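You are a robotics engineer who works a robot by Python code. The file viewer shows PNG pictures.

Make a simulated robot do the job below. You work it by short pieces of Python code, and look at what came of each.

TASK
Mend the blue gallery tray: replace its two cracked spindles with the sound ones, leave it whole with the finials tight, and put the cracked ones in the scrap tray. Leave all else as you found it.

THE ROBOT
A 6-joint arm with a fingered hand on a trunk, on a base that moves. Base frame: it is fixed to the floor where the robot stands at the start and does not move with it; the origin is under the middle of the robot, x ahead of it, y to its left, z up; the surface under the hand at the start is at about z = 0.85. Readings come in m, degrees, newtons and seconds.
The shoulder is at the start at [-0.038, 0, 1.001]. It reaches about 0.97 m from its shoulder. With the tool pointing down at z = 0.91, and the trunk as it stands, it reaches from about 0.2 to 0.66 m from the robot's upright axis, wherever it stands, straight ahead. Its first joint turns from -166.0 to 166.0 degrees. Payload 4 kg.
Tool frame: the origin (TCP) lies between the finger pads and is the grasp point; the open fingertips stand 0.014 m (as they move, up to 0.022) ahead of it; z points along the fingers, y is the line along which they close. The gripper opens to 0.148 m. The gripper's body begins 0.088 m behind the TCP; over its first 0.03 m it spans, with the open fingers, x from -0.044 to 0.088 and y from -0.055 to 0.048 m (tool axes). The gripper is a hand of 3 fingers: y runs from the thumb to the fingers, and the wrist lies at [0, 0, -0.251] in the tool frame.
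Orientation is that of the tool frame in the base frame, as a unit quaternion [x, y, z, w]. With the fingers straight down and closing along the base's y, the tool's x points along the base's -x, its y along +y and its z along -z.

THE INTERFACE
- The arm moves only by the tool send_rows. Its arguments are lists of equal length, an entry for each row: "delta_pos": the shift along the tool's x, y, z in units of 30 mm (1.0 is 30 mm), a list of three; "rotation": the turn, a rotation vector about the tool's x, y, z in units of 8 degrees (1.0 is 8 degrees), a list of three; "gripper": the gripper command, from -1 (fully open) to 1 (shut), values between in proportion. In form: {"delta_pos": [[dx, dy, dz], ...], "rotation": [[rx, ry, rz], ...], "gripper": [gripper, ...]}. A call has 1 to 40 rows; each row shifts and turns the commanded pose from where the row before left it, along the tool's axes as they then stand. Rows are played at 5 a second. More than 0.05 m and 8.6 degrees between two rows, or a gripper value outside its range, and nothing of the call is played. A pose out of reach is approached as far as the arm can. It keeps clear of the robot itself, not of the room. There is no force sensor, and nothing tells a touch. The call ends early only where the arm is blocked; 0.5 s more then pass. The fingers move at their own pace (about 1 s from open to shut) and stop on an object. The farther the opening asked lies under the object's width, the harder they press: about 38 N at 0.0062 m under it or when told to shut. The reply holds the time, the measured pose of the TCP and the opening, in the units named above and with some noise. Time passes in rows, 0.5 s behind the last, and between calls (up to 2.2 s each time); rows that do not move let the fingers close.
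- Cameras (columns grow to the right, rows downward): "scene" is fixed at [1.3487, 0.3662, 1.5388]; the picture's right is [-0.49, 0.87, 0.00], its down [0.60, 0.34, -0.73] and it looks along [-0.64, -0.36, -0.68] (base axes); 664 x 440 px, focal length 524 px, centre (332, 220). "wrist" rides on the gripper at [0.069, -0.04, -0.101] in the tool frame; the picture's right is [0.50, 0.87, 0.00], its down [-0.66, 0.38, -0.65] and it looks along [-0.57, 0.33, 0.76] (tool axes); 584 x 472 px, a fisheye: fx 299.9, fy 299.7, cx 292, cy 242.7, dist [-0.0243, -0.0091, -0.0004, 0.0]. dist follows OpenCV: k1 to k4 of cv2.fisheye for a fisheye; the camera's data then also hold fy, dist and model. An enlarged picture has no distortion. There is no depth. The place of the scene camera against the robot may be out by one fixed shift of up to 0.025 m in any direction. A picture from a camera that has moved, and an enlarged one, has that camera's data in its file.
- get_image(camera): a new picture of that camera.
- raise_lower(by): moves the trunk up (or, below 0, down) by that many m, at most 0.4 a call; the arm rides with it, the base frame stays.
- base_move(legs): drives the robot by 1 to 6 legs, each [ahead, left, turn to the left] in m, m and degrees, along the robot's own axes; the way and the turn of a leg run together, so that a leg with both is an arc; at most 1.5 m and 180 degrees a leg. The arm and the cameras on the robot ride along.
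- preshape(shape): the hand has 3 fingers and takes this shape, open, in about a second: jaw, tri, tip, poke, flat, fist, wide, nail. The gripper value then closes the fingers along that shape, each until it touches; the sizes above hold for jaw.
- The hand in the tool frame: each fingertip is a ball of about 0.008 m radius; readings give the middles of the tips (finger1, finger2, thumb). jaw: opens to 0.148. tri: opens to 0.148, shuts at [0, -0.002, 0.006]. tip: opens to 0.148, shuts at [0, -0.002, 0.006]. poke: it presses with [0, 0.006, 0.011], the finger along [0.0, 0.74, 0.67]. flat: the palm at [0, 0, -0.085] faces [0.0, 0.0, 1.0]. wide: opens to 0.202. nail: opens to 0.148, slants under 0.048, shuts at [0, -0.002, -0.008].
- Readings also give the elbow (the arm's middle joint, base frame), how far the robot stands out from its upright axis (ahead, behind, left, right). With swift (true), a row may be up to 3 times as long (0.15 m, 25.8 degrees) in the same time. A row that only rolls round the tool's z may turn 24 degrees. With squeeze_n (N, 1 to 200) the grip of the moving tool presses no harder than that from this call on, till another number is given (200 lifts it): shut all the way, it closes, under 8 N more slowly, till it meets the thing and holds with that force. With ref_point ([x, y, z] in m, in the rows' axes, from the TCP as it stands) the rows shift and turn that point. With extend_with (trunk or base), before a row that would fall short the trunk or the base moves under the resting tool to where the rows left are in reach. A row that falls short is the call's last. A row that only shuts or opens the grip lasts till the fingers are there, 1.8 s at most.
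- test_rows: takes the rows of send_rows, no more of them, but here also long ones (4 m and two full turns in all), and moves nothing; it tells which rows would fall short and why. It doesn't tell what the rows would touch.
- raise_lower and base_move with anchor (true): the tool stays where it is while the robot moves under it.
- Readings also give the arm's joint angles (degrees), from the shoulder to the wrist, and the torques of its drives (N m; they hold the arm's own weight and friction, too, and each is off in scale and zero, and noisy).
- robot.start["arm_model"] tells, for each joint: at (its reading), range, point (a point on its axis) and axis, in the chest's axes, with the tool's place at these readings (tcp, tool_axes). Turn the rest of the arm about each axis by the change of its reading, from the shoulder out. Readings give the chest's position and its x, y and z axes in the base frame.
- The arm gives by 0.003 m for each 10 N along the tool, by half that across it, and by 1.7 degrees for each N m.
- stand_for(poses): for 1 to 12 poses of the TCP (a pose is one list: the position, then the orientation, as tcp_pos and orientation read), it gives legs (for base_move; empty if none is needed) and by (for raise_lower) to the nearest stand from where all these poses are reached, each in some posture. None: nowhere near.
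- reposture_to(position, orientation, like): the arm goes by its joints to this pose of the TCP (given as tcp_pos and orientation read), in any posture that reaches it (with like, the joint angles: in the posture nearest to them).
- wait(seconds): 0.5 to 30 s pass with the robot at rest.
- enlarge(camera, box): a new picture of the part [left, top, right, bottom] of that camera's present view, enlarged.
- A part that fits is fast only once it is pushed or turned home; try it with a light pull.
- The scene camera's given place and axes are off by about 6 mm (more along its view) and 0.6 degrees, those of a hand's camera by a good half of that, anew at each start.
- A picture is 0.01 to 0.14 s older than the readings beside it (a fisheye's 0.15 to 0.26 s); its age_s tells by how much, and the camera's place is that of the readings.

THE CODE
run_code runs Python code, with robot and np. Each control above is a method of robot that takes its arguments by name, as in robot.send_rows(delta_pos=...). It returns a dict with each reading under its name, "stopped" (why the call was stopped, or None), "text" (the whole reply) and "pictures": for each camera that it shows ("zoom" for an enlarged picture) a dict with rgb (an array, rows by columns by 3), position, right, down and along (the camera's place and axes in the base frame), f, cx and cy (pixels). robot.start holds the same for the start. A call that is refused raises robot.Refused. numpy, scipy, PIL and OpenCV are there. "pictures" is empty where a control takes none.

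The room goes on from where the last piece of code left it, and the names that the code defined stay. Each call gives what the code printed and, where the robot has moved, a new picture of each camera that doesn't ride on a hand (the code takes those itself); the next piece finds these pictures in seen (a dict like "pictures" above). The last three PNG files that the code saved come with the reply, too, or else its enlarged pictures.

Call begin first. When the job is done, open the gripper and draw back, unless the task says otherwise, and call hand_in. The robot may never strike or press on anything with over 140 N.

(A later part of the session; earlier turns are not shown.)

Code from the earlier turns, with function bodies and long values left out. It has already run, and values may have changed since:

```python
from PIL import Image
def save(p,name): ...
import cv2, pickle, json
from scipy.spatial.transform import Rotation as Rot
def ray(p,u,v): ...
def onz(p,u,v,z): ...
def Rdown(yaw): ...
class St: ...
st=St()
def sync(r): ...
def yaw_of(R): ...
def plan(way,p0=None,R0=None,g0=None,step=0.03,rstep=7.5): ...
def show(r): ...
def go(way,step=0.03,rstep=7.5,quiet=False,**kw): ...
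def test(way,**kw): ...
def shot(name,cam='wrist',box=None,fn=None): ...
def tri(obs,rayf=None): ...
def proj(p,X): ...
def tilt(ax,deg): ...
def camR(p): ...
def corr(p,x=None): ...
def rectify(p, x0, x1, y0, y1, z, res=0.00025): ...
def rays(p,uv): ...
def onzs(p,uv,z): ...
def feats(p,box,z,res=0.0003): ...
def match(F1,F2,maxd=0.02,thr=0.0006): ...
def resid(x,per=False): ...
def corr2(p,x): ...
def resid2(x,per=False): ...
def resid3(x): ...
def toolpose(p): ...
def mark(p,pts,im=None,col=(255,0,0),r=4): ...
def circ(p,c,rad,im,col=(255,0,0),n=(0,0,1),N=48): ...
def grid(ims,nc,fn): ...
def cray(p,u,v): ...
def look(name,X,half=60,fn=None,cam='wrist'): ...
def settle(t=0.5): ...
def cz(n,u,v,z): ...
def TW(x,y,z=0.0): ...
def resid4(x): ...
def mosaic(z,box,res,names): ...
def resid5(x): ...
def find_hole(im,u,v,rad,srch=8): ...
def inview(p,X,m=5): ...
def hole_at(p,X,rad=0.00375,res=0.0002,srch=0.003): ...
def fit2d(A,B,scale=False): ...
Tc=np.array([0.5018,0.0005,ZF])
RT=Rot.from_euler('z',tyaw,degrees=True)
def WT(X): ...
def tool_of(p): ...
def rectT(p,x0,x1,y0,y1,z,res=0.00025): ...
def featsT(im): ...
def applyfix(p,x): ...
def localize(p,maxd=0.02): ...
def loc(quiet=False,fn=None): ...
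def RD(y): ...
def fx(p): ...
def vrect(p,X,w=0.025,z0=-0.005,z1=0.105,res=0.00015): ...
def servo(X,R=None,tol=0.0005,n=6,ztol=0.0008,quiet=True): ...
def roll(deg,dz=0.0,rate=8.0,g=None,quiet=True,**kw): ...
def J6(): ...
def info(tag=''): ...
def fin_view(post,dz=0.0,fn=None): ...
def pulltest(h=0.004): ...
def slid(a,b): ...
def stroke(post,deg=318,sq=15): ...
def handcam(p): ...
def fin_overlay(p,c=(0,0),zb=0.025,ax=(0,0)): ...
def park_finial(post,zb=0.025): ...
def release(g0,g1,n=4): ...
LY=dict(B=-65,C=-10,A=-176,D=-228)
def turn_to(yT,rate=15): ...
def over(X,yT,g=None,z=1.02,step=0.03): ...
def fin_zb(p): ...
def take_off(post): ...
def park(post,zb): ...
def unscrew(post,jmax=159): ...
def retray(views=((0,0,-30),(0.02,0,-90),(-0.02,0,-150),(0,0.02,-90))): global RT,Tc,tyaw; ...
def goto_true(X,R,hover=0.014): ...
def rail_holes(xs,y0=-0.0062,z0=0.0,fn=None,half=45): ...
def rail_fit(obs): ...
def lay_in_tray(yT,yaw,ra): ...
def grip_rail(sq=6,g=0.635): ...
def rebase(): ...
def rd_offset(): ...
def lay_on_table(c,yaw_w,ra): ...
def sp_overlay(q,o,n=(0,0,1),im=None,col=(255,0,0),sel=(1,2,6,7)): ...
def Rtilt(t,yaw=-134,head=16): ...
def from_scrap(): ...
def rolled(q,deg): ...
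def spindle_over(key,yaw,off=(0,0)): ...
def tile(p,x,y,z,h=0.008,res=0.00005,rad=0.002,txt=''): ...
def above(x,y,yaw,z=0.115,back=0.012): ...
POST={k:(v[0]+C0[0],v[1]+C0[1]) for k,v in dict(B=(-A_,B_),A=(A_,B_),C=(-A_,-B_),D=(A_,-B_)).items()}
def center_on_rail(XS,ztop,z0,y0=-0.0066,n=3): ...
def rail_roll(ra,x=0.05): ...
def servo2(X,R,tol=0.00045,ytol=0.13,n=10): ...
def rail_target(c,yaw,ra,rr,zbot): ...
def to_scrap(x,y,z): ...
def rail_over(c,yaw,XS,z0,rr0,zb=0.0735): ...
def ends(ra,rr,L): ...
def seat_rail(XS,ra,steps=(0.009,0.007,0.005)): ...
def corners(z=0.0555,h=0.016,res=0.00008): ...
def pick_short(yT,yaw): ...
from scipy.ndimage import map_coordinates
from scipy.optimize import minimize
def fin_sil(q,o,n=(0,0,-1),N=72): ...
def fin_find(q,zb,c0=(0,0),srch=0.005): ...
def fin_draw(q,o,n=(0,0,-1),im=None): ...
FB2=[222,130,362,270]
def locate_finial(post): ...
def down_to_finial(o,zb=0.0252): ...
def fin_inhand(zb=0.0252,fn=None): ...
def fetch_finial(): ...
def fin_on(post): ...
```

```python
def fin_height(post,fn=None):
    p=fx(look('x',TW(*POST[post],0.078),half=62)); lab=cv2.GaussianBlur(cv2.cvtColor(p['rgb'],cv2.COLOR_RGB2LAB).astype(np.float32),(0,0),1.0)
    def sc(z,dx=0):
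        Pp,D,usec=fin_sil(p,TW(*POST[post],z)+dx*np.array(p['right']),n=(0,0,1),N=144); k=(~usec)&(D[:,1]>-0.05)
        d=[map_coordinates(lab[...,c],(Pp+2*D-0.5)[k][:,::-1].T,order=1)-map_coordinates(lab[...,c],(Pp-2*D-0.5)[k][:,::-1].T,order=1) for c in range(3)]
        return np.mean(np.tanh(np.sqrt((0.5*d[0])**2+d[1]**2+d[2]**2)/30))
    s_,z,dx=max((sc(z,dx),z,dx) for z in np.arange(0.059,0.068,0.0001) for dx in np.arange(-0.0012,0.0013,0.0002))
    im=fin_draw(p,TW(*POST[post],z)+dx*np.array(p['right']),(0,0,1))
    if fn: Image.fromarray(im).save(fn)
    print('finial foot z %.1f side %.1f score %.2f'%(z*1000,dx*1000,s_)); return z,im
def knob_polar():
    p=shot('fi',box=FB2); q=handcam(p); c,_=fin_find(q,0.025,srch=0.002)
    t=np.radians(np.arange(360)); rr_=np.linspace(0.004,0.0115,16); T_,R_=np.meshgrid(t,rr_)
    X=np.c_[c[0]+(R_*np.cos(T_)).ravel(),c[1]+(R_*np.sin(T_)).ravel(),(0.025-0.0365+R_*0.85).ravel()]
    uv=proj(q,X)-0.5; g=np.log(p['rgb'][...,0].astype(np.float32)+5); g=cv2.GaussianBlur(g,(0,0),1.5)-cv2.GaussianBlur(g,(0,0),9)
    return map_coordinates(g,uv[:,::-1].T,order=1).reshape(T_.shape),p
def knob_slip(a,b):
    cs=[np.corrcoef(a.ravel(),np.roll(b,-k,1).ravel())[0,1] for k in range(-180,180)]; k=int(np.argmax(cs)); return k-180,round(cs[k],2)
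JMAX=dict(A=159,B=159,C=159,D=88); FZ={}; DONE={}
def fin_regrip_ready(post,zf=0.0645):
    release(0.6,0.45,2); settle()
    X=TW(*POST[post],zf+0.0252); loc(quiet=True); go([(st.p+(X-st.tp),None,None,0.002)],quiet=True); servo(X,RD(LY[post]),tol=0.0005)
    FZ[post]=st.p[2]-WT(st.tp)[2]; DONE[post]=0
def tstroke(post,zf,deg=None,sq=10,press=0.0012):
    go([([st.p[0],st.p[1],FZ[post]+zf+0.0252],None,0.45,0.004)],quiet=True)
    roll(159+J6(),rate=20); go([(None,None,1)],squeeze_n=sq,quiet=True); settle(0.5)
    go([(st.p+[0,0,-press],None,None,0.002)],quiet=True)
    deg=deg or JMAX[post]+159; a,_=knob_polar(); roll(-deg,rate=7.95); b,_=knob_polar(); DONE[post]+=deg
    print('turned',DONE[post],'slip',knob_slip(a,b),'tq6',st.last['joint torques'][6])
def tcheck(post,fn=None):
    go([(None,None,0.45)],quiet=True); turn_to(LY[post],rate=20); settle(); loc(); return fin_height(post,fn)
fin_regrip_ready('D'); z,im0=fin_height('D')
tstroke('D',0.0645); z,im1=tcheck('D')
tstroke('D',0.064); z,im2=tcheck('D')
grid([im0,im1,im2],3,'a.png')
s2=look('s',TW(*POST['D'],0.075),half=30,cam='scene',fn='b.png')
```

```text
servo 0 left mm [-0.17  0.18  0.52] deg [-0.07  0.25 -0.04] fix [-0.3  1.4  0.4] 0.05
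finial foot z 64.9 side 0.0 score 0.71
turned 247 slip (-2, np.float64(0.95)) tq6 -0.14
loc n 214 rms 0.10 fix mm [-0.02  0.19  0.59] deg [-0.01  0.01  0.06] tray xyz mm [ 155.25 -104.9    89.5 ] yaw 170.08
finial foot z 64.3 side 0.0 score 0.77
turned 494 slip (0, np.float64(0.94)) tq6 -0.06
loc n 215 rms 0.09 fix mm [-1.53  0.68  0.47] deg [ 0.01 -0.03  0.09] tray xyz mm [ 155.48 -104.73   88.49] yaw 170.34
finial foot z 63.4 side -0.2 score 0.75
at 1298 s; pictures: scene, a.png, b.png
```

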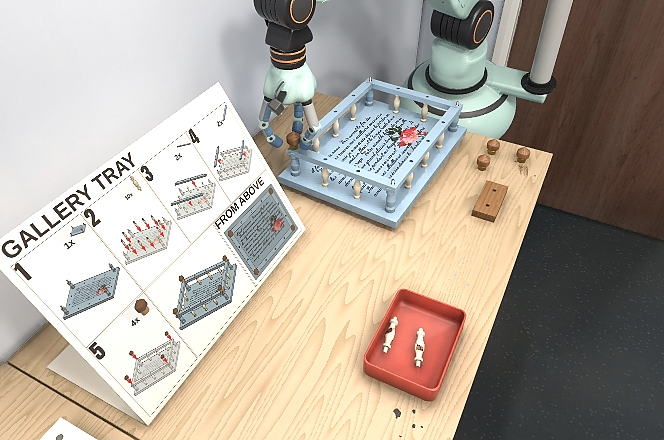

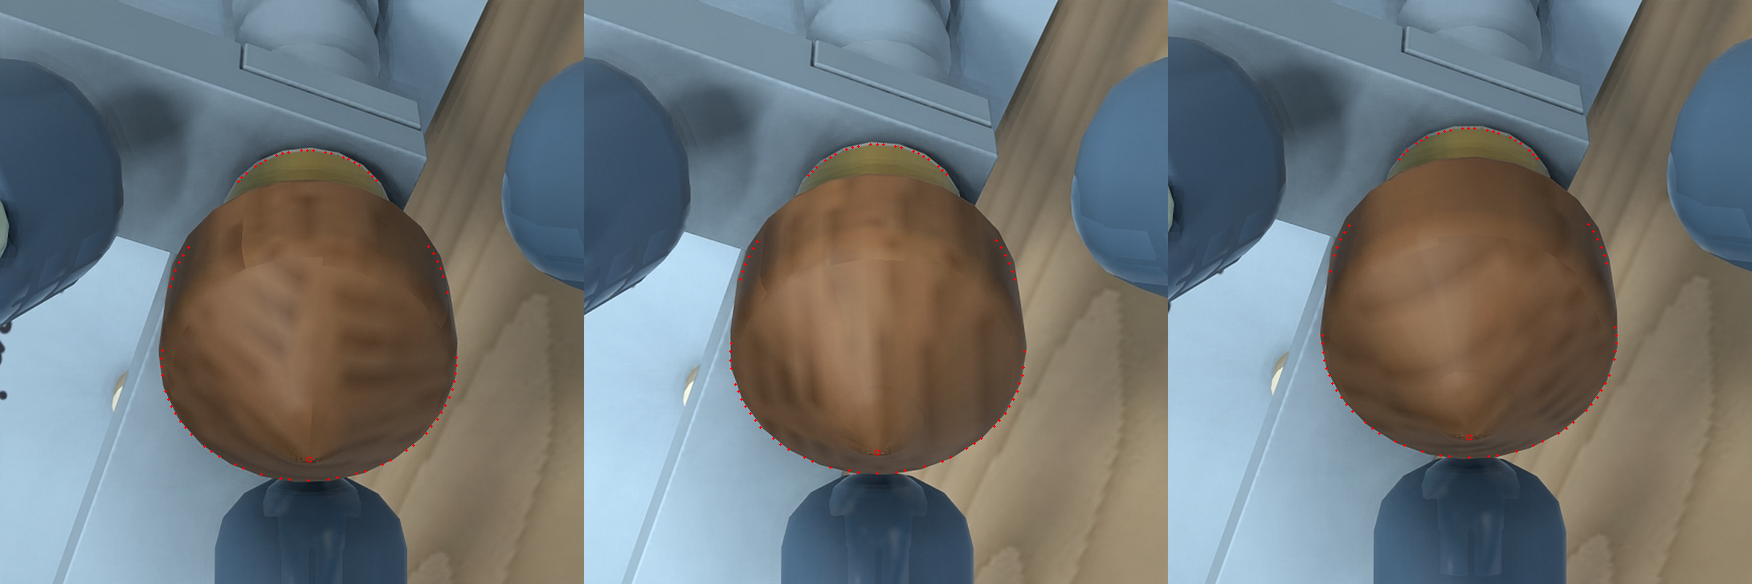

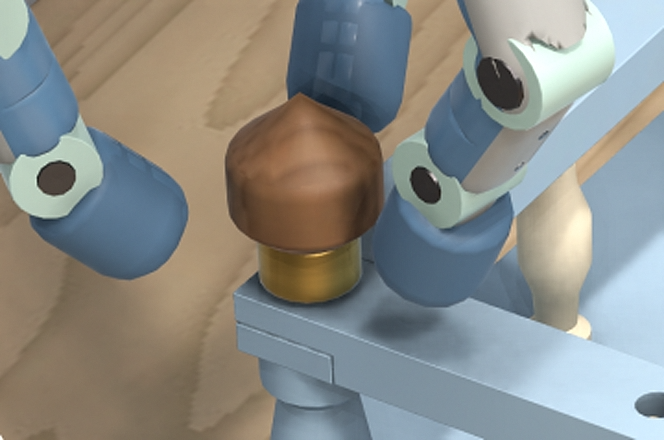

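```python
def tfine(post,zf,sq=10,step=24,maxslip=8):
    go([([st.p[0],st.p[1],FZ[post]+zf+0.0252],None,0.45,0.004)],quiet=True)
    roll(159+J6(),rate=20); go([(None,None,1)],squeeze_n=sq,quiet=True); settle(0.5)
    a,_=knob_polar(); log=[]
    while J6()+step<=JMAX[post]+1:
        roll(-step,rate=6); DONE[post]+=step; b,_=knob_polar(); sl,c=knob_slip(a,b); tq=st.last['joint torques'][6]; log.append((DONE[post],tq,sl))
        if abs(sl)>=maxslip or tq>0.2: print(log); return True
    print(log); return False
tstroke('D',0.0633)
seated=tfine('D',0.0624)
if not seated:
    z,im=tcheck('D'); seated=tfine('D',0.0618)
info(); z,im=tcheck('D','a.png')
s2=look('s',TW(*POST['D'],0.075),half=30,cam='scene',fn='b.png')
```

```text
turned 741 slip (-2, np.float64(0.93)) tq6 -0.06
[(765, -0.15, -2), (789, -0.09, -1), (813, -0.08, -1), (837, -0.11, -2), (861, -0.12, -1), (885, -0.12, 0), (909, -0.12, -1), (933, -0.1, 79)]
 t 1326.3 err [ 0.  -0.2  0.1] J6 32.8 open 0.0239 tq [0.79, -22.14, -0.79, -8.44, 0.09, -0.23, -0.1] tips [[16.9, 8.6, 6.7], [-16.1, 9.6, 5.8], [0.4, -19.2, 5.0]]
loc n 212 rms 0.09 fix mm [-0.37 -0.39  0.13] deg [ 0.   -0.02  0.03] tray xyz mm [ 155.24 -104.88   87.88] yaw 170.13
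finial foot z 62.2 side -0.2 score 0.81
at 1329 s; pictures: scene, a.png, b.png
```

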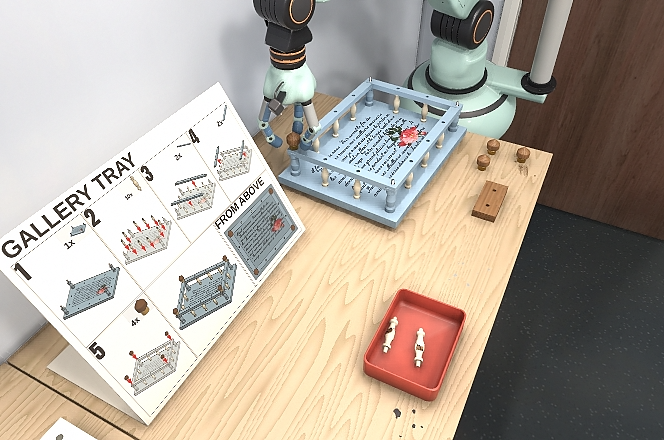

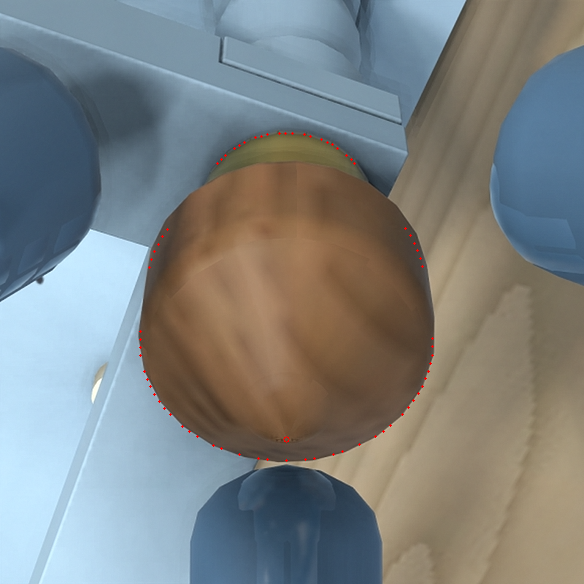

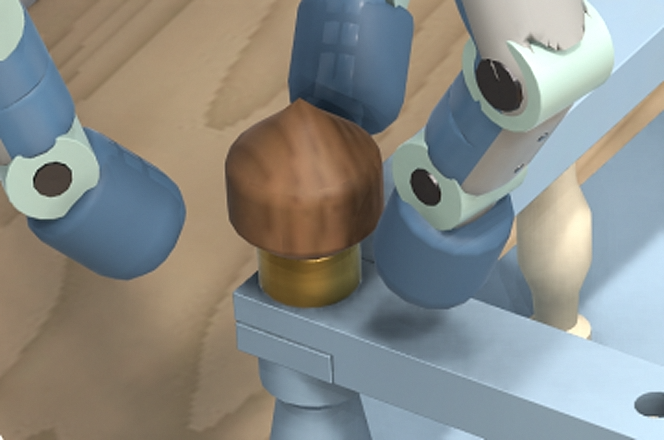

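```python
def knob_polar(c=None):
    p=shot('fi',box=FB2); q=handcam(p)
    if c is None: c=np.zeros(3)
    t=np.radians(np.arange(360)); rr_=np.linspace(0.004,0.011,16); T_,R_=np.meshgrid(t,rr_)
    X=np.c_[c[0]+(R_*np.cos(T_)).ravel(),c[1]+(R_*np.sin(T_)).ravel(),(0.025-0.0365+R_*0.85).ravel()]
    uv=proj(q,X)-0.5; g=np.log(p['rgb'][...,0].astype(np.float32)+5); g=cv2.GaussianBlur(g,(0,0),1.5)-cv2.GaussianBlur(g,(0,0),7)
    return map_coordinates(g,uv[:,::-1].T,order=1).reshape(T_.shape),p
def knob_slip(a,b,lim=180):
    ks=range(-lim,lim); cs=[np.corrcoef(a.ravel(),np.roll(b,-k,1).ravel())[0,1] for k in ks]; k=int(np.argmax(cs)); return ks[k],round(float(cs[k]),2)
def tfine(post,zf,sq=10,step=20,maxslip=8,tqmax=0.2):
    go([([st.p[0],st.p[1],FZ[post]+zf+0.0252],None,0.45,0.004)],quiet=True)
    roll(159+J6(),rate=20); go([(None,None,1)],squeeze_n=sq,quiet=True); settle(0.5)
    a,pa=knob_polar(); log=[]
    while J6()+step<=JMAX[post]+1:
        roll(-step,rate=5); DONE[post]+=step; b,pb=knob_polar(); sl,c=knob_slip(a,b,30); tq=st.last['joint torques'][6]; log.append((DONE[post],tq,sl,c))
        if abs(sl)>=maxslip or tq>tqmax: print(log); grid([pa['rgb'],pb['rgb']],2,'c.png'); return True
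        a,pa=b,pb
    print(log); return False
seated=tfine('D',0.0620); info(); print(seated)
```

```text
[(953, -0.08, -1, 0.83), (973, -0.16, 1, 0.91), (993, -0.14, 0, 0.98), (1013, -0.07, -1, 0.96), (1033, -0.09, 0, 0.98), (1053, -0.09, 0, 0.91), (1073, -0.09, -1, 0.95), (1093, 0.04, 0, 0.82), (1113, 0.05, 0, 0.75), (1133, 0.03, 6, 0.59), (1153, 0.11, -6, 0.54), (1173, 0.0, 20, 0.36)]
 t 1348.5 err [1.  0.6 0.4] J6 81.1 open 0.0212 tq [2.86, -19.7, -0.57, -6.67, -0.72, -0.49, 0.0] tips [[16.5, 9.6, 4.9], [-17.9, 5.0, 6.2], [0.5, -17.7, 6.1]]
True
at 1348 s; pictures: scene, c.png
```

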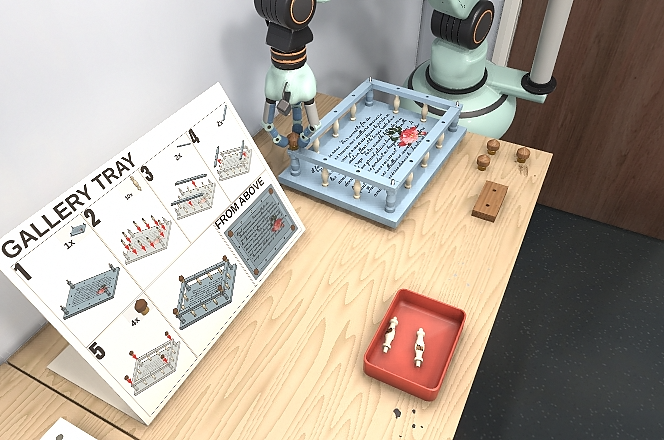

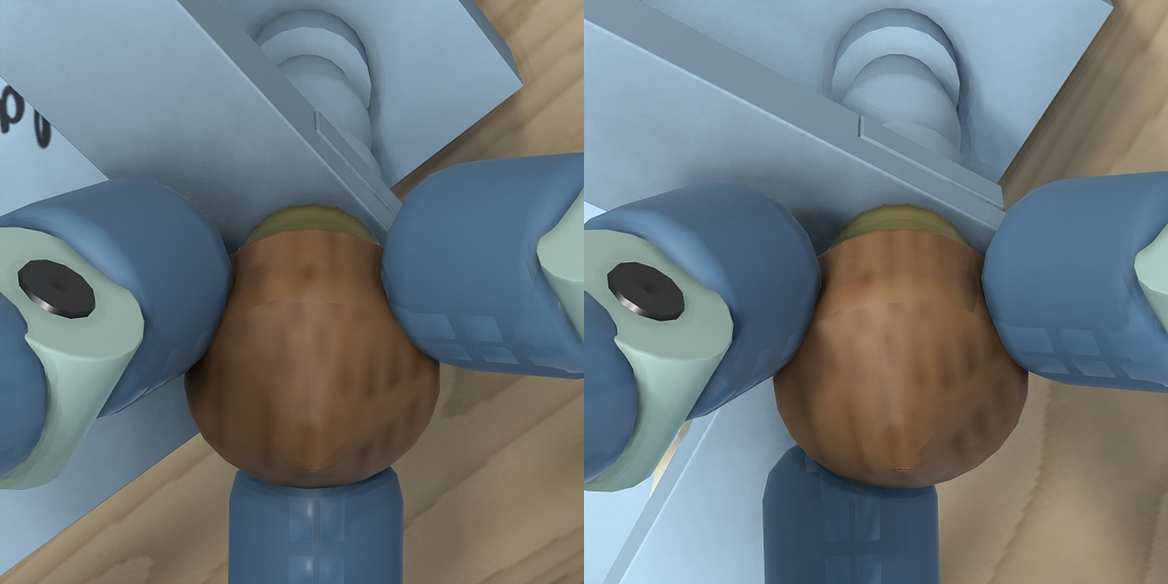

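```python
def knob_abs(post,zf=0.0615):
    p=fx(look('x',TW(*POST[post],0.078),half=62))
    t=np.radians(np.arange(360)); rr_=np.linspace(0.004,0.011,16); T_,R_=np.meshgrid(t,rr_)
    X=Tc+RT.apply(np.c_[POST[post][0]+(R_*np.cos(T_)).ravel(),POST[post][1]+(R_*np.sin(T_)).ravel(),(zf+0.0365-R_*0.85).ravel()])
    uv=proj(p,X)-0.5; g=np.log(p['rgb'][...,0].astype(np.float32)+5); g=cv2.GaussianBlur(g,(0,0),1.5)-cv2.GaussianBlur(g,(0,0),7)
    return map_coordinates(g,uv[:,::-1].T,order=1).reshape(T_.shape),p['rgb']
def snug(post,sq=28,deg=48):
    z,_=tcheck(post); a,ia=knob_abs(post); y0=st.fix[5]
    back=min(deg,159+J6()); roll(back,rate=16); go([(None,None,1)],squeeze_n=sq,quiet=True); settle(0.5); log=[st.last['joint torques'][6]]
    for k in range(int(deg/8)):
        roll(-8,rate=4); log.append(st.last['joint torques'][6])
        if log[-1]>0.45: break
    info(); print('torques',log)
    z,_=tcheck(post); b,ib=knob_abs(post); print('finial turned',knob_slip(a,b,70),'tray turned %.2f'%np.degrees(y0-st.fix[5])); return ia,ib
ia,ib=snug('D'); grid([ia,ib],2,'a.png')
s2=look('s',TW(*POST['D'],0.075),half=30,cam='scene',fn='b.png')
```

```text
loc n 235 rms 0.09 fix mm [-0.1   0.27  0.81] deg [ 0.01 -0.03  0.16] tray xyz mm [ 155.13 -104.68   87.43] yaw 170.00
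finial foot z 61.7 side -0.2 score 0.77
 t 1359.6 err [ 0.  -1.8  0. ] J6 88.2 open 0.0202 tq [0.22, -23.88, -0.93, -9.41, 0.26, -0.57, 0.24] tips [[15.4, 10.2, 5.3], [-15.3, 9.3, 5.5], [-0.1, -17.6, 5.7]]
torques [-0.15, 0.02, 0.05, 0.18, 0.12, 0.17, 0.24]
loc n 218 rms 0.10 fix mm [-0.55  1.29 -0.33] deg [0.02 0.02 0.21] tray xyz mm [ 154.95 -104.28   87.6 ] yaw 170.33
finial foot z 61.9 side -0.2 score 0.77
finial turned (-12, 0.28) tray turned -0.05
at 1362 s; pictures: scene, a.png, b.png
```

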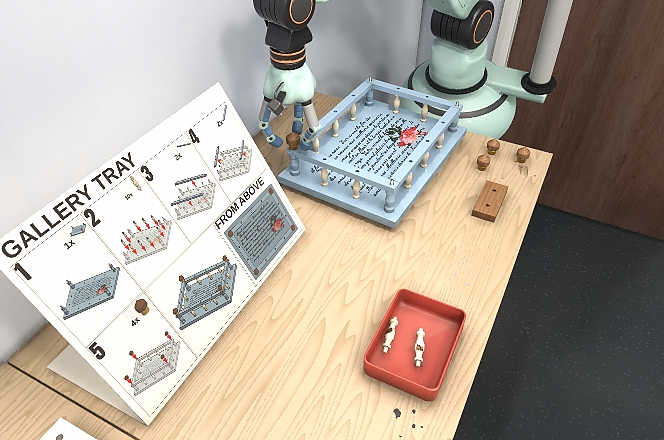

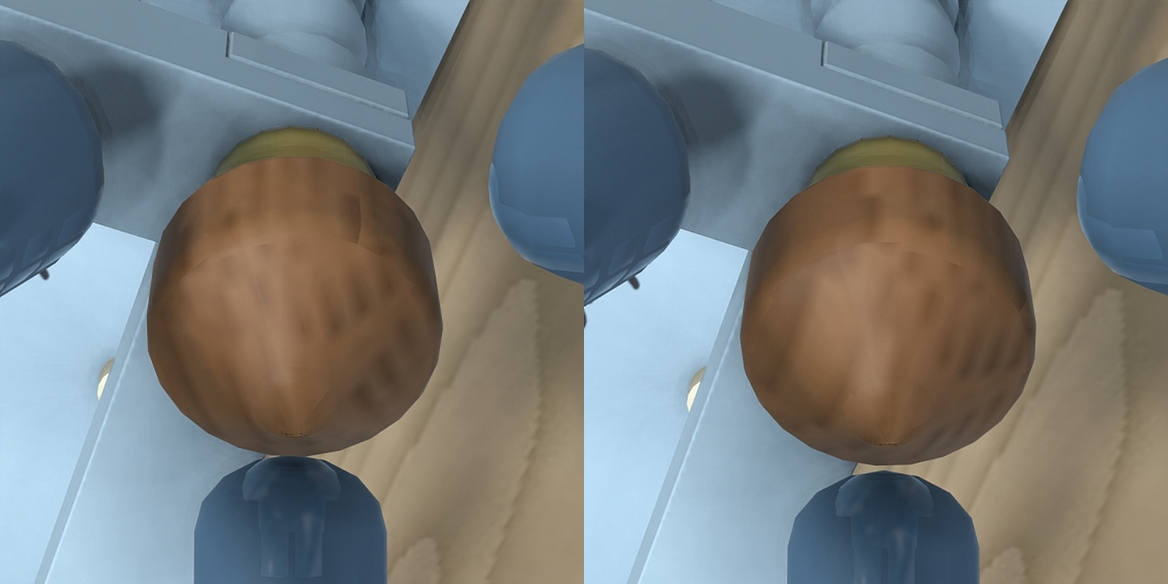

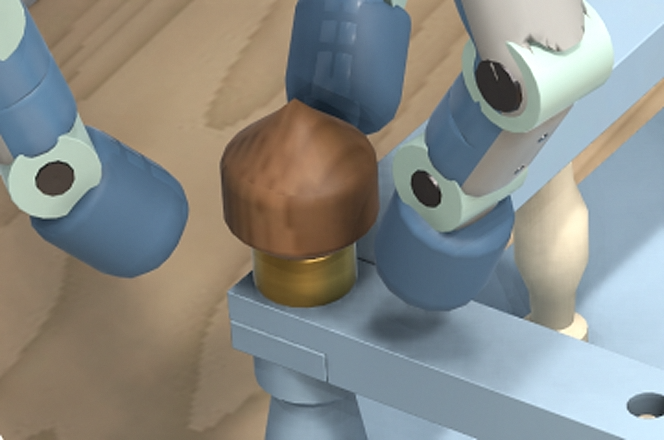

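```python
def leave_post():
    go([(None,None,0.35)],quiet=True); go([(st.p+[0,0,0.03],None,None,0.008),([st.p[0],st.p[1],1.02],None,None,0.02)],quiet=True)
    go([(TW(0,0,0.141),None,None)],quiet=True); turn_to(-90); settle(); loc(); st.p=st.tp-st.fix[:3]*[0.7,0.7,0]; st.R=Rot.from_rotvec([0,0,-st.fix[5]])*st.tR
leave_post()
o=locate_finial('C'); im=down_to_finial(o); Image.fromarray(im).save('c.png')
cf,ax=fetch_finial()
if np.hypot(*cf)<0.0025 and np.abs(ax).max()<0.08: fin_on('C')
```

```text
loc n 821 rms 0.09 fix mm [-0.31 -0.88 -0.19] deg [-0.01  0.06  0.22] tray xyz mm [ -0.52  -0.28 141.43] yaw -89.68
finial [ 0.2905  0.4246 64.2518] [0.1192 0.1192] zb by reading 0.06359999999999999 0.8552693724632263 0.7325590252876282
off mm [-0.2905  0.0756 25.2   ] 0.5762455463409424
 t 1385.5 err [-1.1 -0.8 -3.2] J6 -39.0 open 0.0222 tq [-1.38, -12.99, -0.57, -5.4, 0.04, -0.03, -0.07] tips [[17.4, 10.0, 6.2], [-16.2, 10.0, 5.4], [0.4, -17.7, 6.2]]
loc n 727 rms 0.09 fix mm [ 0.97  0.79 -0.41] deg [ 0.01 -0.01  0.25] tray xyz mm [  0.33  19.76 140.48] yaw -12.88
foot mm [0.19 0.65] knob mm [-0.47  0.6 ] tilt deg [-1.5 -0.1] scores 0.89 0.77
loc n 576 rms 0.09 fix mm [-0.04 -1.51  0.66] deg [ 0.02 -0.    0.24] tray xyz mm [-152.87 -103.97  129.73] yaw -9.82
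foot mm [0.11 0.53] knob mm [-0.45  0.57] tilt deg [-1.3  0.1] scores 0.70 0.73
servo 1 left mm [-0.14 -0.18  0.02] deg [-0.03  0.23 -0.17] fix [ 0.5 -0.6  0.6] 0.21
foot mm [0.14 0.52] knob mm [-0.3  0.4] tilt deg [-1.  -0.3] scores 0.67 0.73
loc n 706 rms 0.09 fix mm [ 0.28 -1.29  0.33] deg [ 0.   -0.02  0.33] tray xyz mm [-153.31 -105.13   92.64] yaw -9.81
foot mm [0.18 0.58] knob mm [-0.25  0.52] tilt deg [-1.  -0.2] scores 0.65 0.74
at 1401 s; pictures: scene, c.png, a.png, b.png
```

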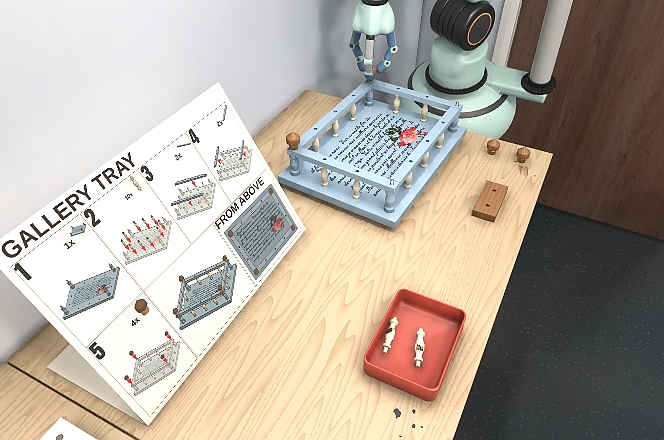

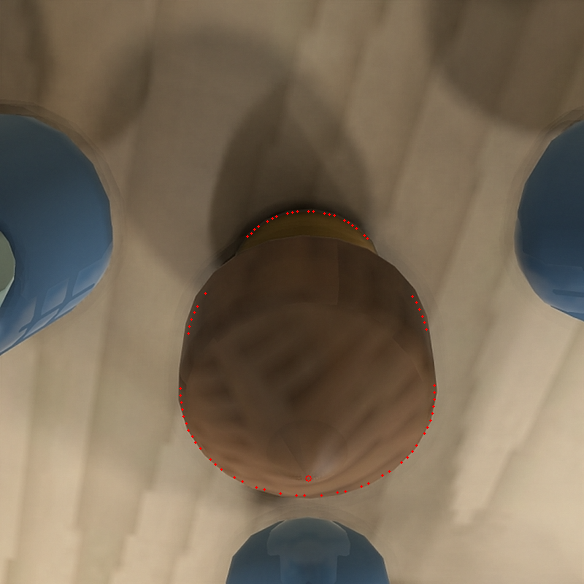

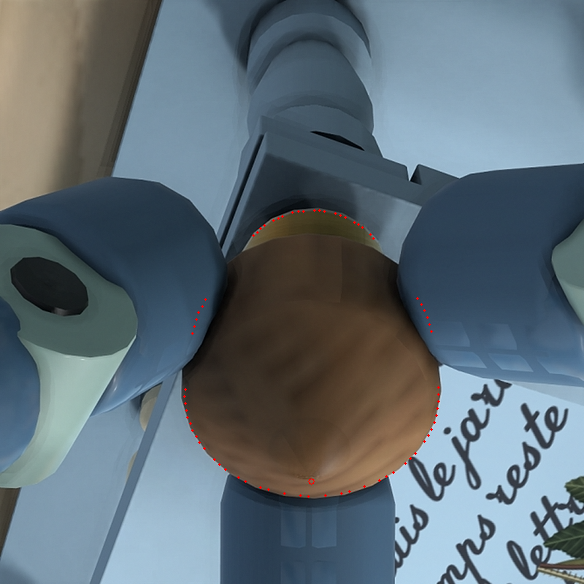

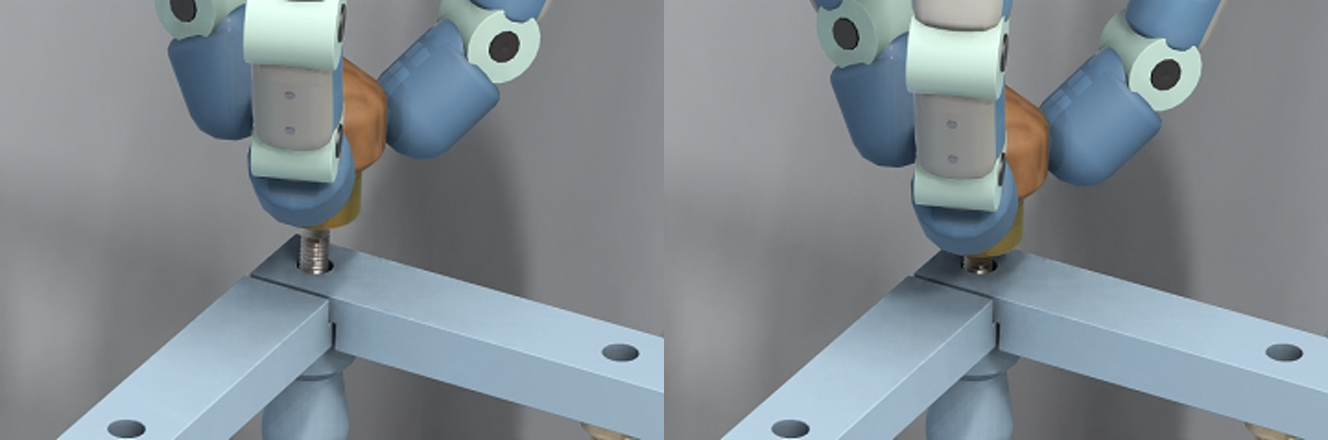

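```python
def tfine(post,zf,sq=10,step=20,tqmax=0.0):
    go([([st.p[0],st.p[1],FZ[post]+zf+0.0252],None,0.45,0.004)],quiet=True)
    roll(159+J6(),rate=20); go([(None,None,1)],squeeze_n=sq,quiet=True); settle(0.5)
    log=[]; hits=0
    while J6()+step<=JMAX[post]+1:
        roll(-step,rate=5); DONE[post]+=step; tq=np.mean([st.last['joint torques'][6],settle()['joint torques'][6]]); log.append((DONE[post],round(float(tq),2)))
        hits=hits+1 if tq>tqmax-0.02 else 0
        if hits>=2: print(log); return True
    print(log); return False
def screw_down(post):
    go([(st.p+[0,0,0.0887-WT(st.tp)[2]],None,None,0.001)],quiet=True); settle(); loc(); info(); fin_inhand()
    fin_regrip_ready(post); z0,im0=fin_height(post)
    if z0>0.0657: print('too high'); Image.fromarray(im0).save('a.png'); return False
    tstroke(post,0.0645); z,im1=tcheck(post)
    tstroke(post,0.0637); tstroke(post,0.0628); z,im2=tcheck(post)
    grid([im0,im1,im2],3,'a.png')
    return tfine(post,0.0620)
seated=screw_down('C'); print(seated)
```

```text
loc n 724 rms 0.10 fix mm [-0.17  0.42  0.43] deg [0.06 0.01 0.3 ] tray xyz mm [-153.36 -104.94   89.02] yaw -9.81
 t 1402.5 err [ 1.1  2.  -1.5] J6 -105.4 open 0.0238 tq [0.52, -6.46, -0.47, -6.62, -0.13, -0.11, -0.12] tips [[17.0, 8.4, 4.5], [-15.7, 9.5, 4.5], [-0.1, -19.3, 5.2]]
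foot mm [0.04 0.51] knob mm [-0.35  0.77] tilt deg [-0.9  0.6] scores 0.58 0.73
servo 2 left mm [-0.   -0.05  0.11] deg [-0.02  0.24 -0.17] fix [-0.7 -0.4 -1.2] 0.38
finial foot z 64.8 side 0.2 score 0.74
turned 318 slip (-6, 0.78) tq6 -0.12
loc n 793 rms 0.09 fix mm [ 0.38  0.23 -0.26] deg [0.01 0.04 0.3 ] tray xyz mm [-153.44 -105.29   88.06] yaw -10.04
finial foot z 63.9 side 0.2 score 0.73
turned 636 slip (-2, 0.79) tq6 -0.1
turned 954 slip (-1, 0.86) tq6 -0.09
loc n 768 rms 0.09 fix mm [-0.07  0.23  0.2 ] deg [-0.01  0.03  0.3 ] tray xyz mm [-153.61 -105.04   87.03] yaw -9.78
finial foot z 62.1 side 0.2 score 0.72
[(974, -0.1), (994, -0.15), (1014, -0.11), (1034, -0.03), (1054, -0.07), (1074, 0.01), (1094, 0.07)]
True
at 1473 s; pictures: scene, a.png
```

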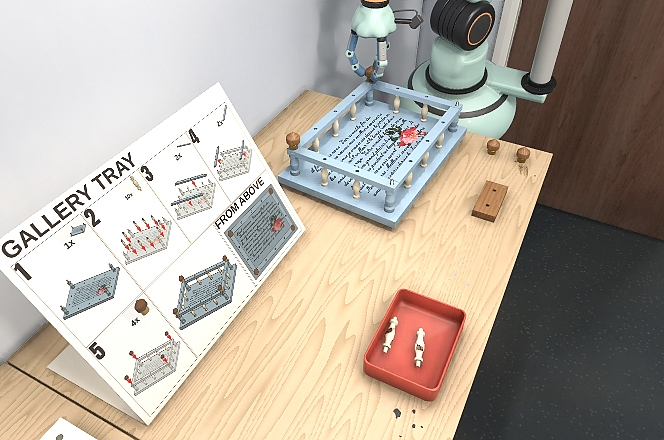

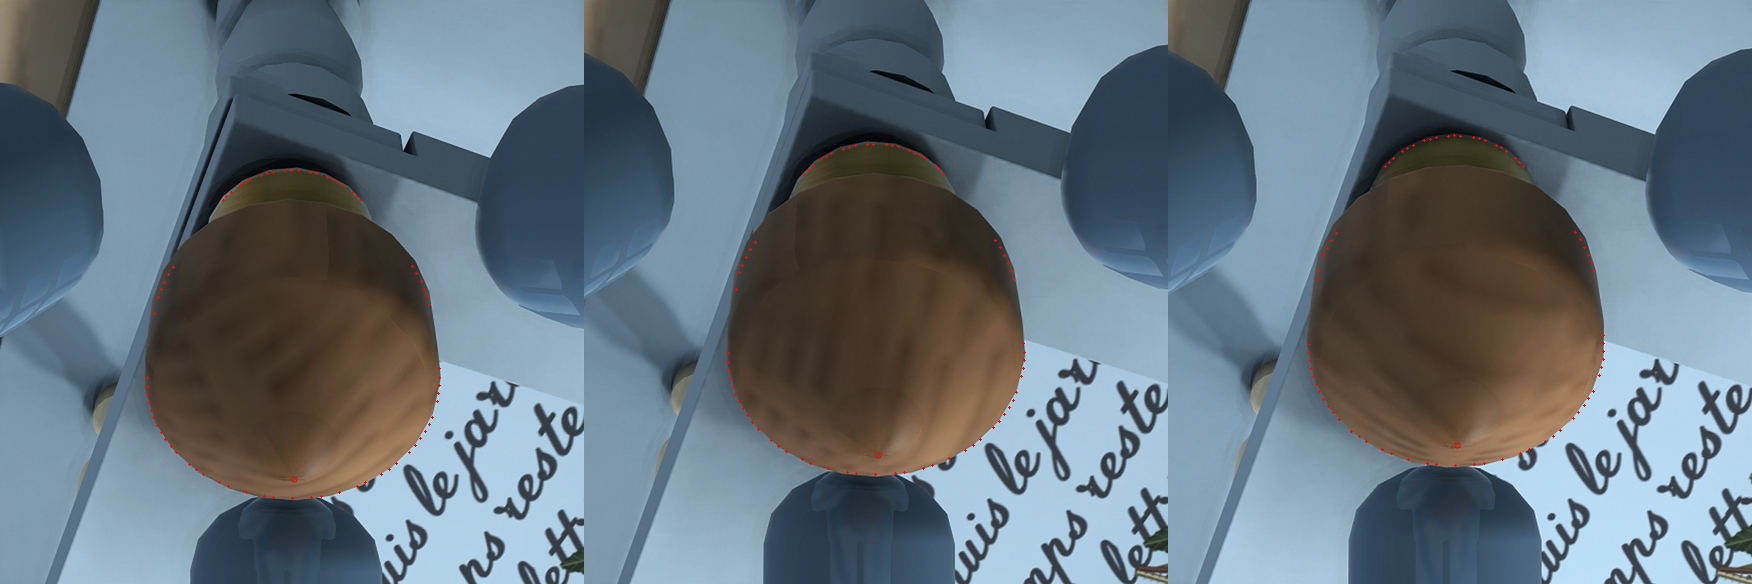

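```python
def snug(post,sq=28,deg=104,tq=0.22):
    z,_=tcheck(post); a,ia=knob_abs(post); y0=st.fix[5]
    roll(min(deg,159+J6()),rate=16); go([(None,None,1)],squeeze_n=sq,quiet=True); settle(0.5); log=[st.last['joint torques'][6]]
    for k in range(int(deg/8)):
        roll(-8,rate=4); log.append(round(float(np.mean([st.last['joint torques'][6],settle()['joint torques'][6]])),2))
        if log[-1]>=tq: break
    info(); print('torques',log)
    z,_=tcheck(post); b,ib=knob_abs(post); print('tray turned %.2f'%np.degrees(y0-st.fix[5])); grid([ia,ib],2,'a.png')
    look('s',TW(*POST[post],0.075),half=30,cam='scene',fn='b.png')
snug('C')
```

```text
loc n 782 rms 0.09 fix mm [ 0.05 -0.29  0.59] deg [0.08 0.   0.27] tray xyz mm [-153.58 -104.41   87.66] yaw -9.77
finial foot z 61.9 side 0.0 score 0.69
 t 1489.2 err [-0.8  1.8 -0.1] J6 -103.7 open 0.0233 tq [0.13, -7.58, -0.7, -6.99, 0.12, -0.13, 0.22] tips [[16.4, 8.9, 5.9], [-15.1, 9.2, 4.9], [-0.8, -17.9, 4.4]]
torques [-0.09, -0.01, 0.09, 0.05, 0.07, 0.15, 0.18, 0.26]
loc n 733 rms 0.09 fix mm [-0.55 -0.22  0.92] deg [0.   0.03 0.28] tray xyz mm [-153.11 -104.69   87.73] yaw -9.99
finial foot z 61.8 side 0.2 score 0.70
tray turned -0.00
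at 1492 s; pictures: scene, a.png, b.png
```

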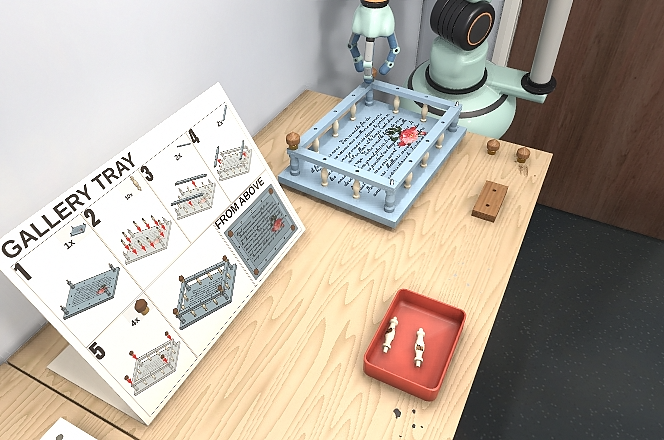

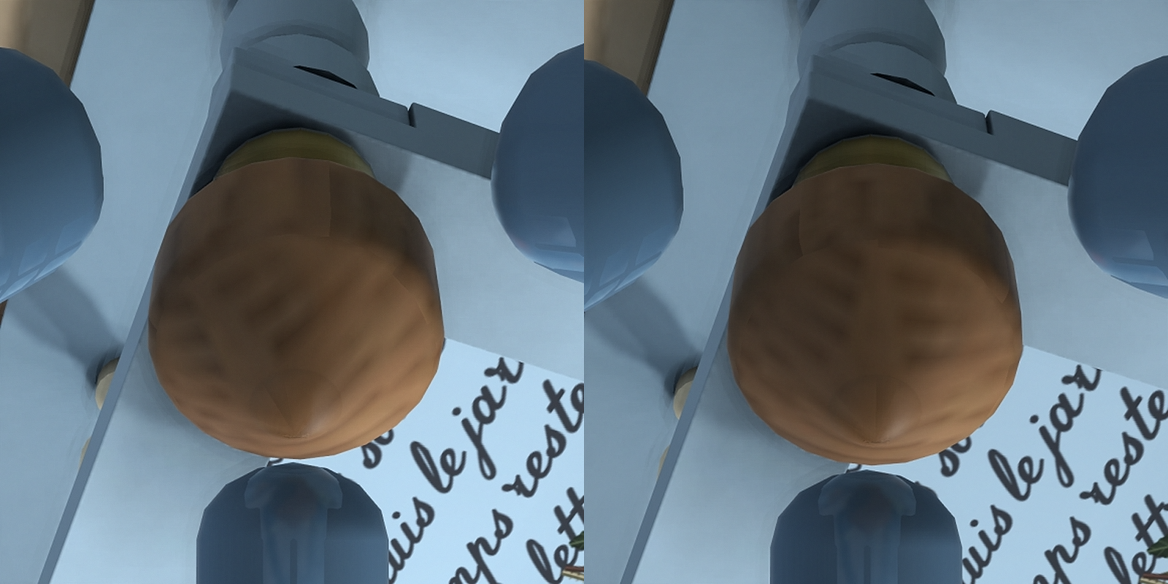

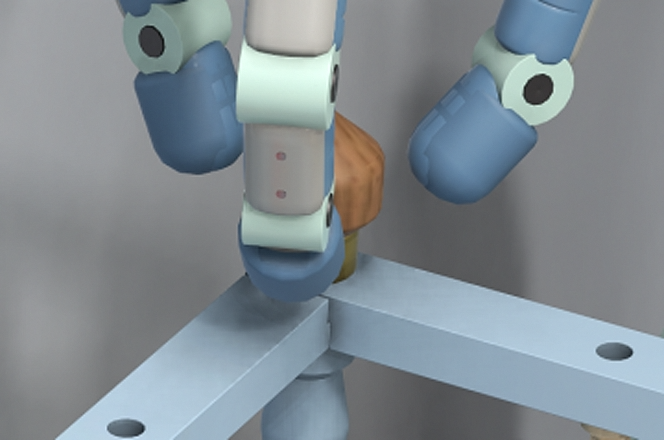

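```python
leave_post()
o=locate_finial('A'); im=down_to_finial(o); Image.fromarray(im).save('c.png')
cf,ax=fetch_finial()
if np.hypot(*cf)<0.0025 and np.abs(ax).max()<0.08: fin_on('A')
```

```text
loc n 783 rms 0.09 fix mm [-0.07  0.92  0.27] deg [0.02 0.05 0.26] tray xyz mm [  0.56   0.11 140.66] yaw -89.79
finial [ 0.2128 -1.9172 64.565 ] [0.0106 0.0106] zb by reading 0.06259999999999999 0.695483386516571 0.81318598985672
off mm [ 0.4867 -0.6108 25.2   ] 0.6445928812026978
off mm [-0.5036 -0.3639 25.2   ] 0.6121237277984619
 t 1515.8 err [-0.5  1.1 -0.4] J6 37.3 open 0.0232 tq [-1.7, -11.94, -0.33, -5.25, 0.08, 0.01, -0.19] tips [[17.2, 9.5, 5.0], [-17.3, 10.5, 5.6], [0.2, -19.1, 5.7]]
loc n 732 rms 0.09 fix mm [ 0.32  0.33 -0.68] deg [ 0.02 -0.02  0.22] tray xyz mm [ -0.08  20.81 140.12] yaw -72.77
foot mm [ 0.71 -0.16] knob mm [ 0.64 -0.14] tilt deg [-0.1  0.1] scores 0.92 0.72
loc n 711 rms 0.11 fix mm [ 0.19  2.22 -0.15] deg [ 0.03 -0.03  0.28] tray xyz mm [153.03 104.37 129.46] yaw -175.92
foot mm [ 0.49 -0.12] knob mm [0.33 0.09] tilt deg [-0.4  0.5] scores 0.93 0.65
servo 2 left mm [ 0.45 -0.01 -0.01] deg [-0.07 -0.28 -0.06] fix [-1.1  0.2 -1. ] 0.33
foot mm [ 0.55 -0.31] knob mm [0.31 0.02] tilt deg [-0.6  0.8] scores 0.92 0.66
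loc n 671 rms 0.11 fix mm [-1.56  0.73  0.14] deg [ 0.03 -0.    0.35] tray xyz mm [154.34 104.51  92.45] yaw -175.92
foot mm [ 0.54 -0.31] knob mm [ 0.33 -0.06] tilt deg [-0.5  0.6] scores 0.91 0.65
at 1534 s; pictures: scene, c.png, a.png, b.png
```

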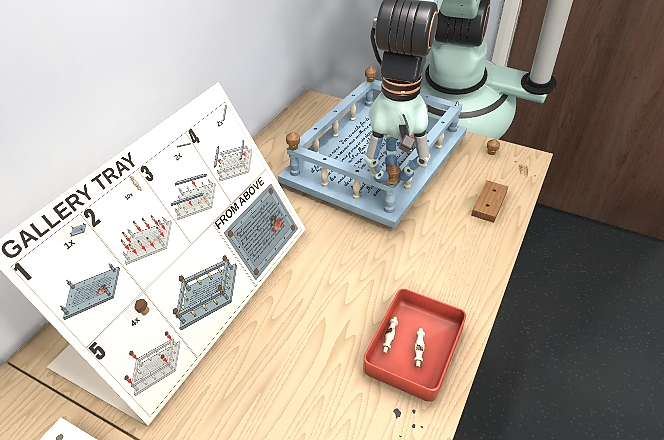

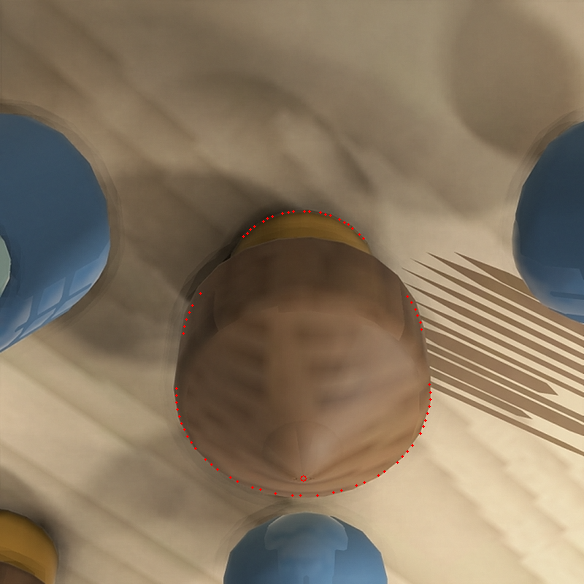

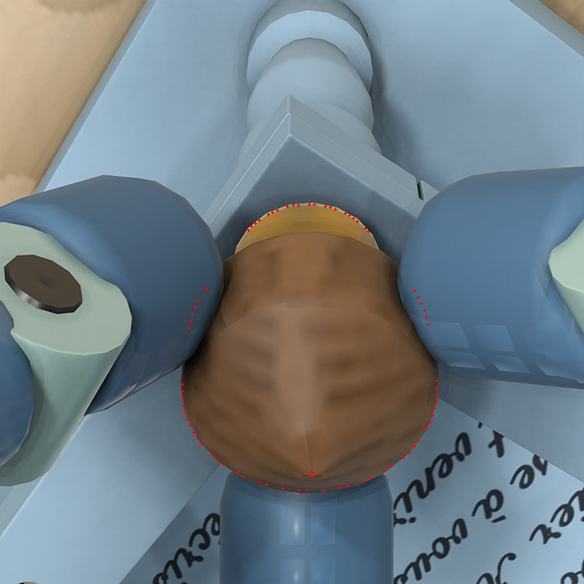

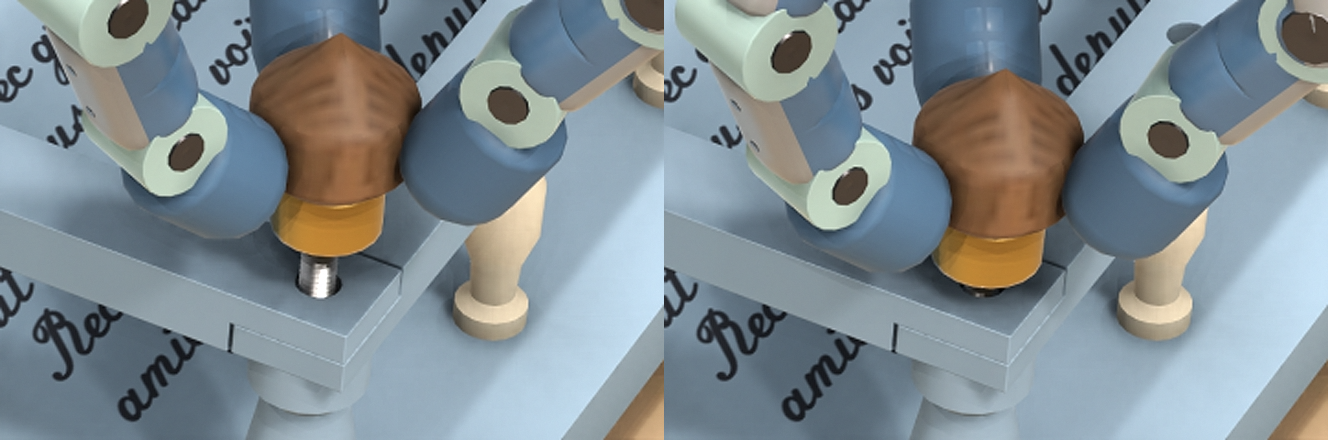

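```python
seated=screw_down('A'); print(seated)
if seated: snug('A')
```

```text
loc n 678 rms 0.11 fix mm [-1.51  1.74  1.  ] deg [ 0.13 -0.03  0.33] tray xyz mm [154.51 104.14  89.77] yaw -175.93
 t 1536.0 err [-1.1 -1.7  0.1] J6 97.3 open 0.0227 tq [-0.98, -19.56, -0.47, -6.11, 0.17, 0.02, -0.11] tips [[16.0, 9.2, 5.5], [-16.4, 9.1, 5.8], [-0.1, -19.1, 6.1]]
foot mm [ 0.7  -0.33] knob mm [ 0.5  -0.29] tilt deg [-0.5  0.1] scores 0.89 0.65
servo 0 left mm [-0.28 -0.13 -0.32] deg [-0.09 -0.27 -0.06] fix [-1.5  0.6 -0.2] 0.27
finial foot z 64.8 side 0.0 score 0.60
turned 318 slip (0, 0.81) tq6 -0.03
loc n 663 rms 0.11 fix mm [-1.    0.45  0.95] deg [-0.11  0.02  0.27] tray xyz mm [155.21 104.54  88.11] yaw -176.07
finial foot z 64.0 side 0.0 score 0.60
turned 636 slip (-3, 0.86) tq6 -0.08
turned 954 slip (-1, 0.58) tq6 -0.11
loc n 672 rms 0.11 fix mm [0.03 1.11 0.03] deg [ 0.02 -0.03  0.44] tray xyz mm [155.26 104.77  86.28] yaw -175.97
finial foot z 62.1 side 0.0 score 0.59
[(974, -0.12), (994, -0.12), (1014, -0.08), (1034, -0.08), (1054, -0.1), (1074, -0.03), (1094, 0.01), (1114, -0.01)]
True
loc n 674 rms 0.11 fix mm [-0.22 -0.14  0.83] deg [ 0.04 -0.02  0.18] tray xyz mm [156.1  104.43  86.77] yaw -176.31
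finial foot z 61.8 side 0.0 score 0.53
 t 1630.6 err [ 0.1 -1.1 -2.6] J6 80.7 open 0.0212 tq [-1.85, -24.36, -0.61, -9.1, 0.75, -0.14, 0.26] tips [[14.9, 8.3, 5.7], [-15.1, 8.8, 5.1], [-0.2, -17.8, 4.9]]
torques [-0.09, 0.04, 0.04, 0.05, 0.07, 0.11, 0.11, 0.12, 0.13, 0.21, 0.2, 0.23]
loc n 680 rms 0.11 fix mm [-1.84 -0.44  0.87] deg [ 0.06 -0.02  0.45] tray xyz mm [154.1  104.17  86.71] yaw -175.75
finial foot z 61.7 side 0.0 score 0.61
tray turned -0.27
at 1633 s; pictures: scene, a.png, b.png
```

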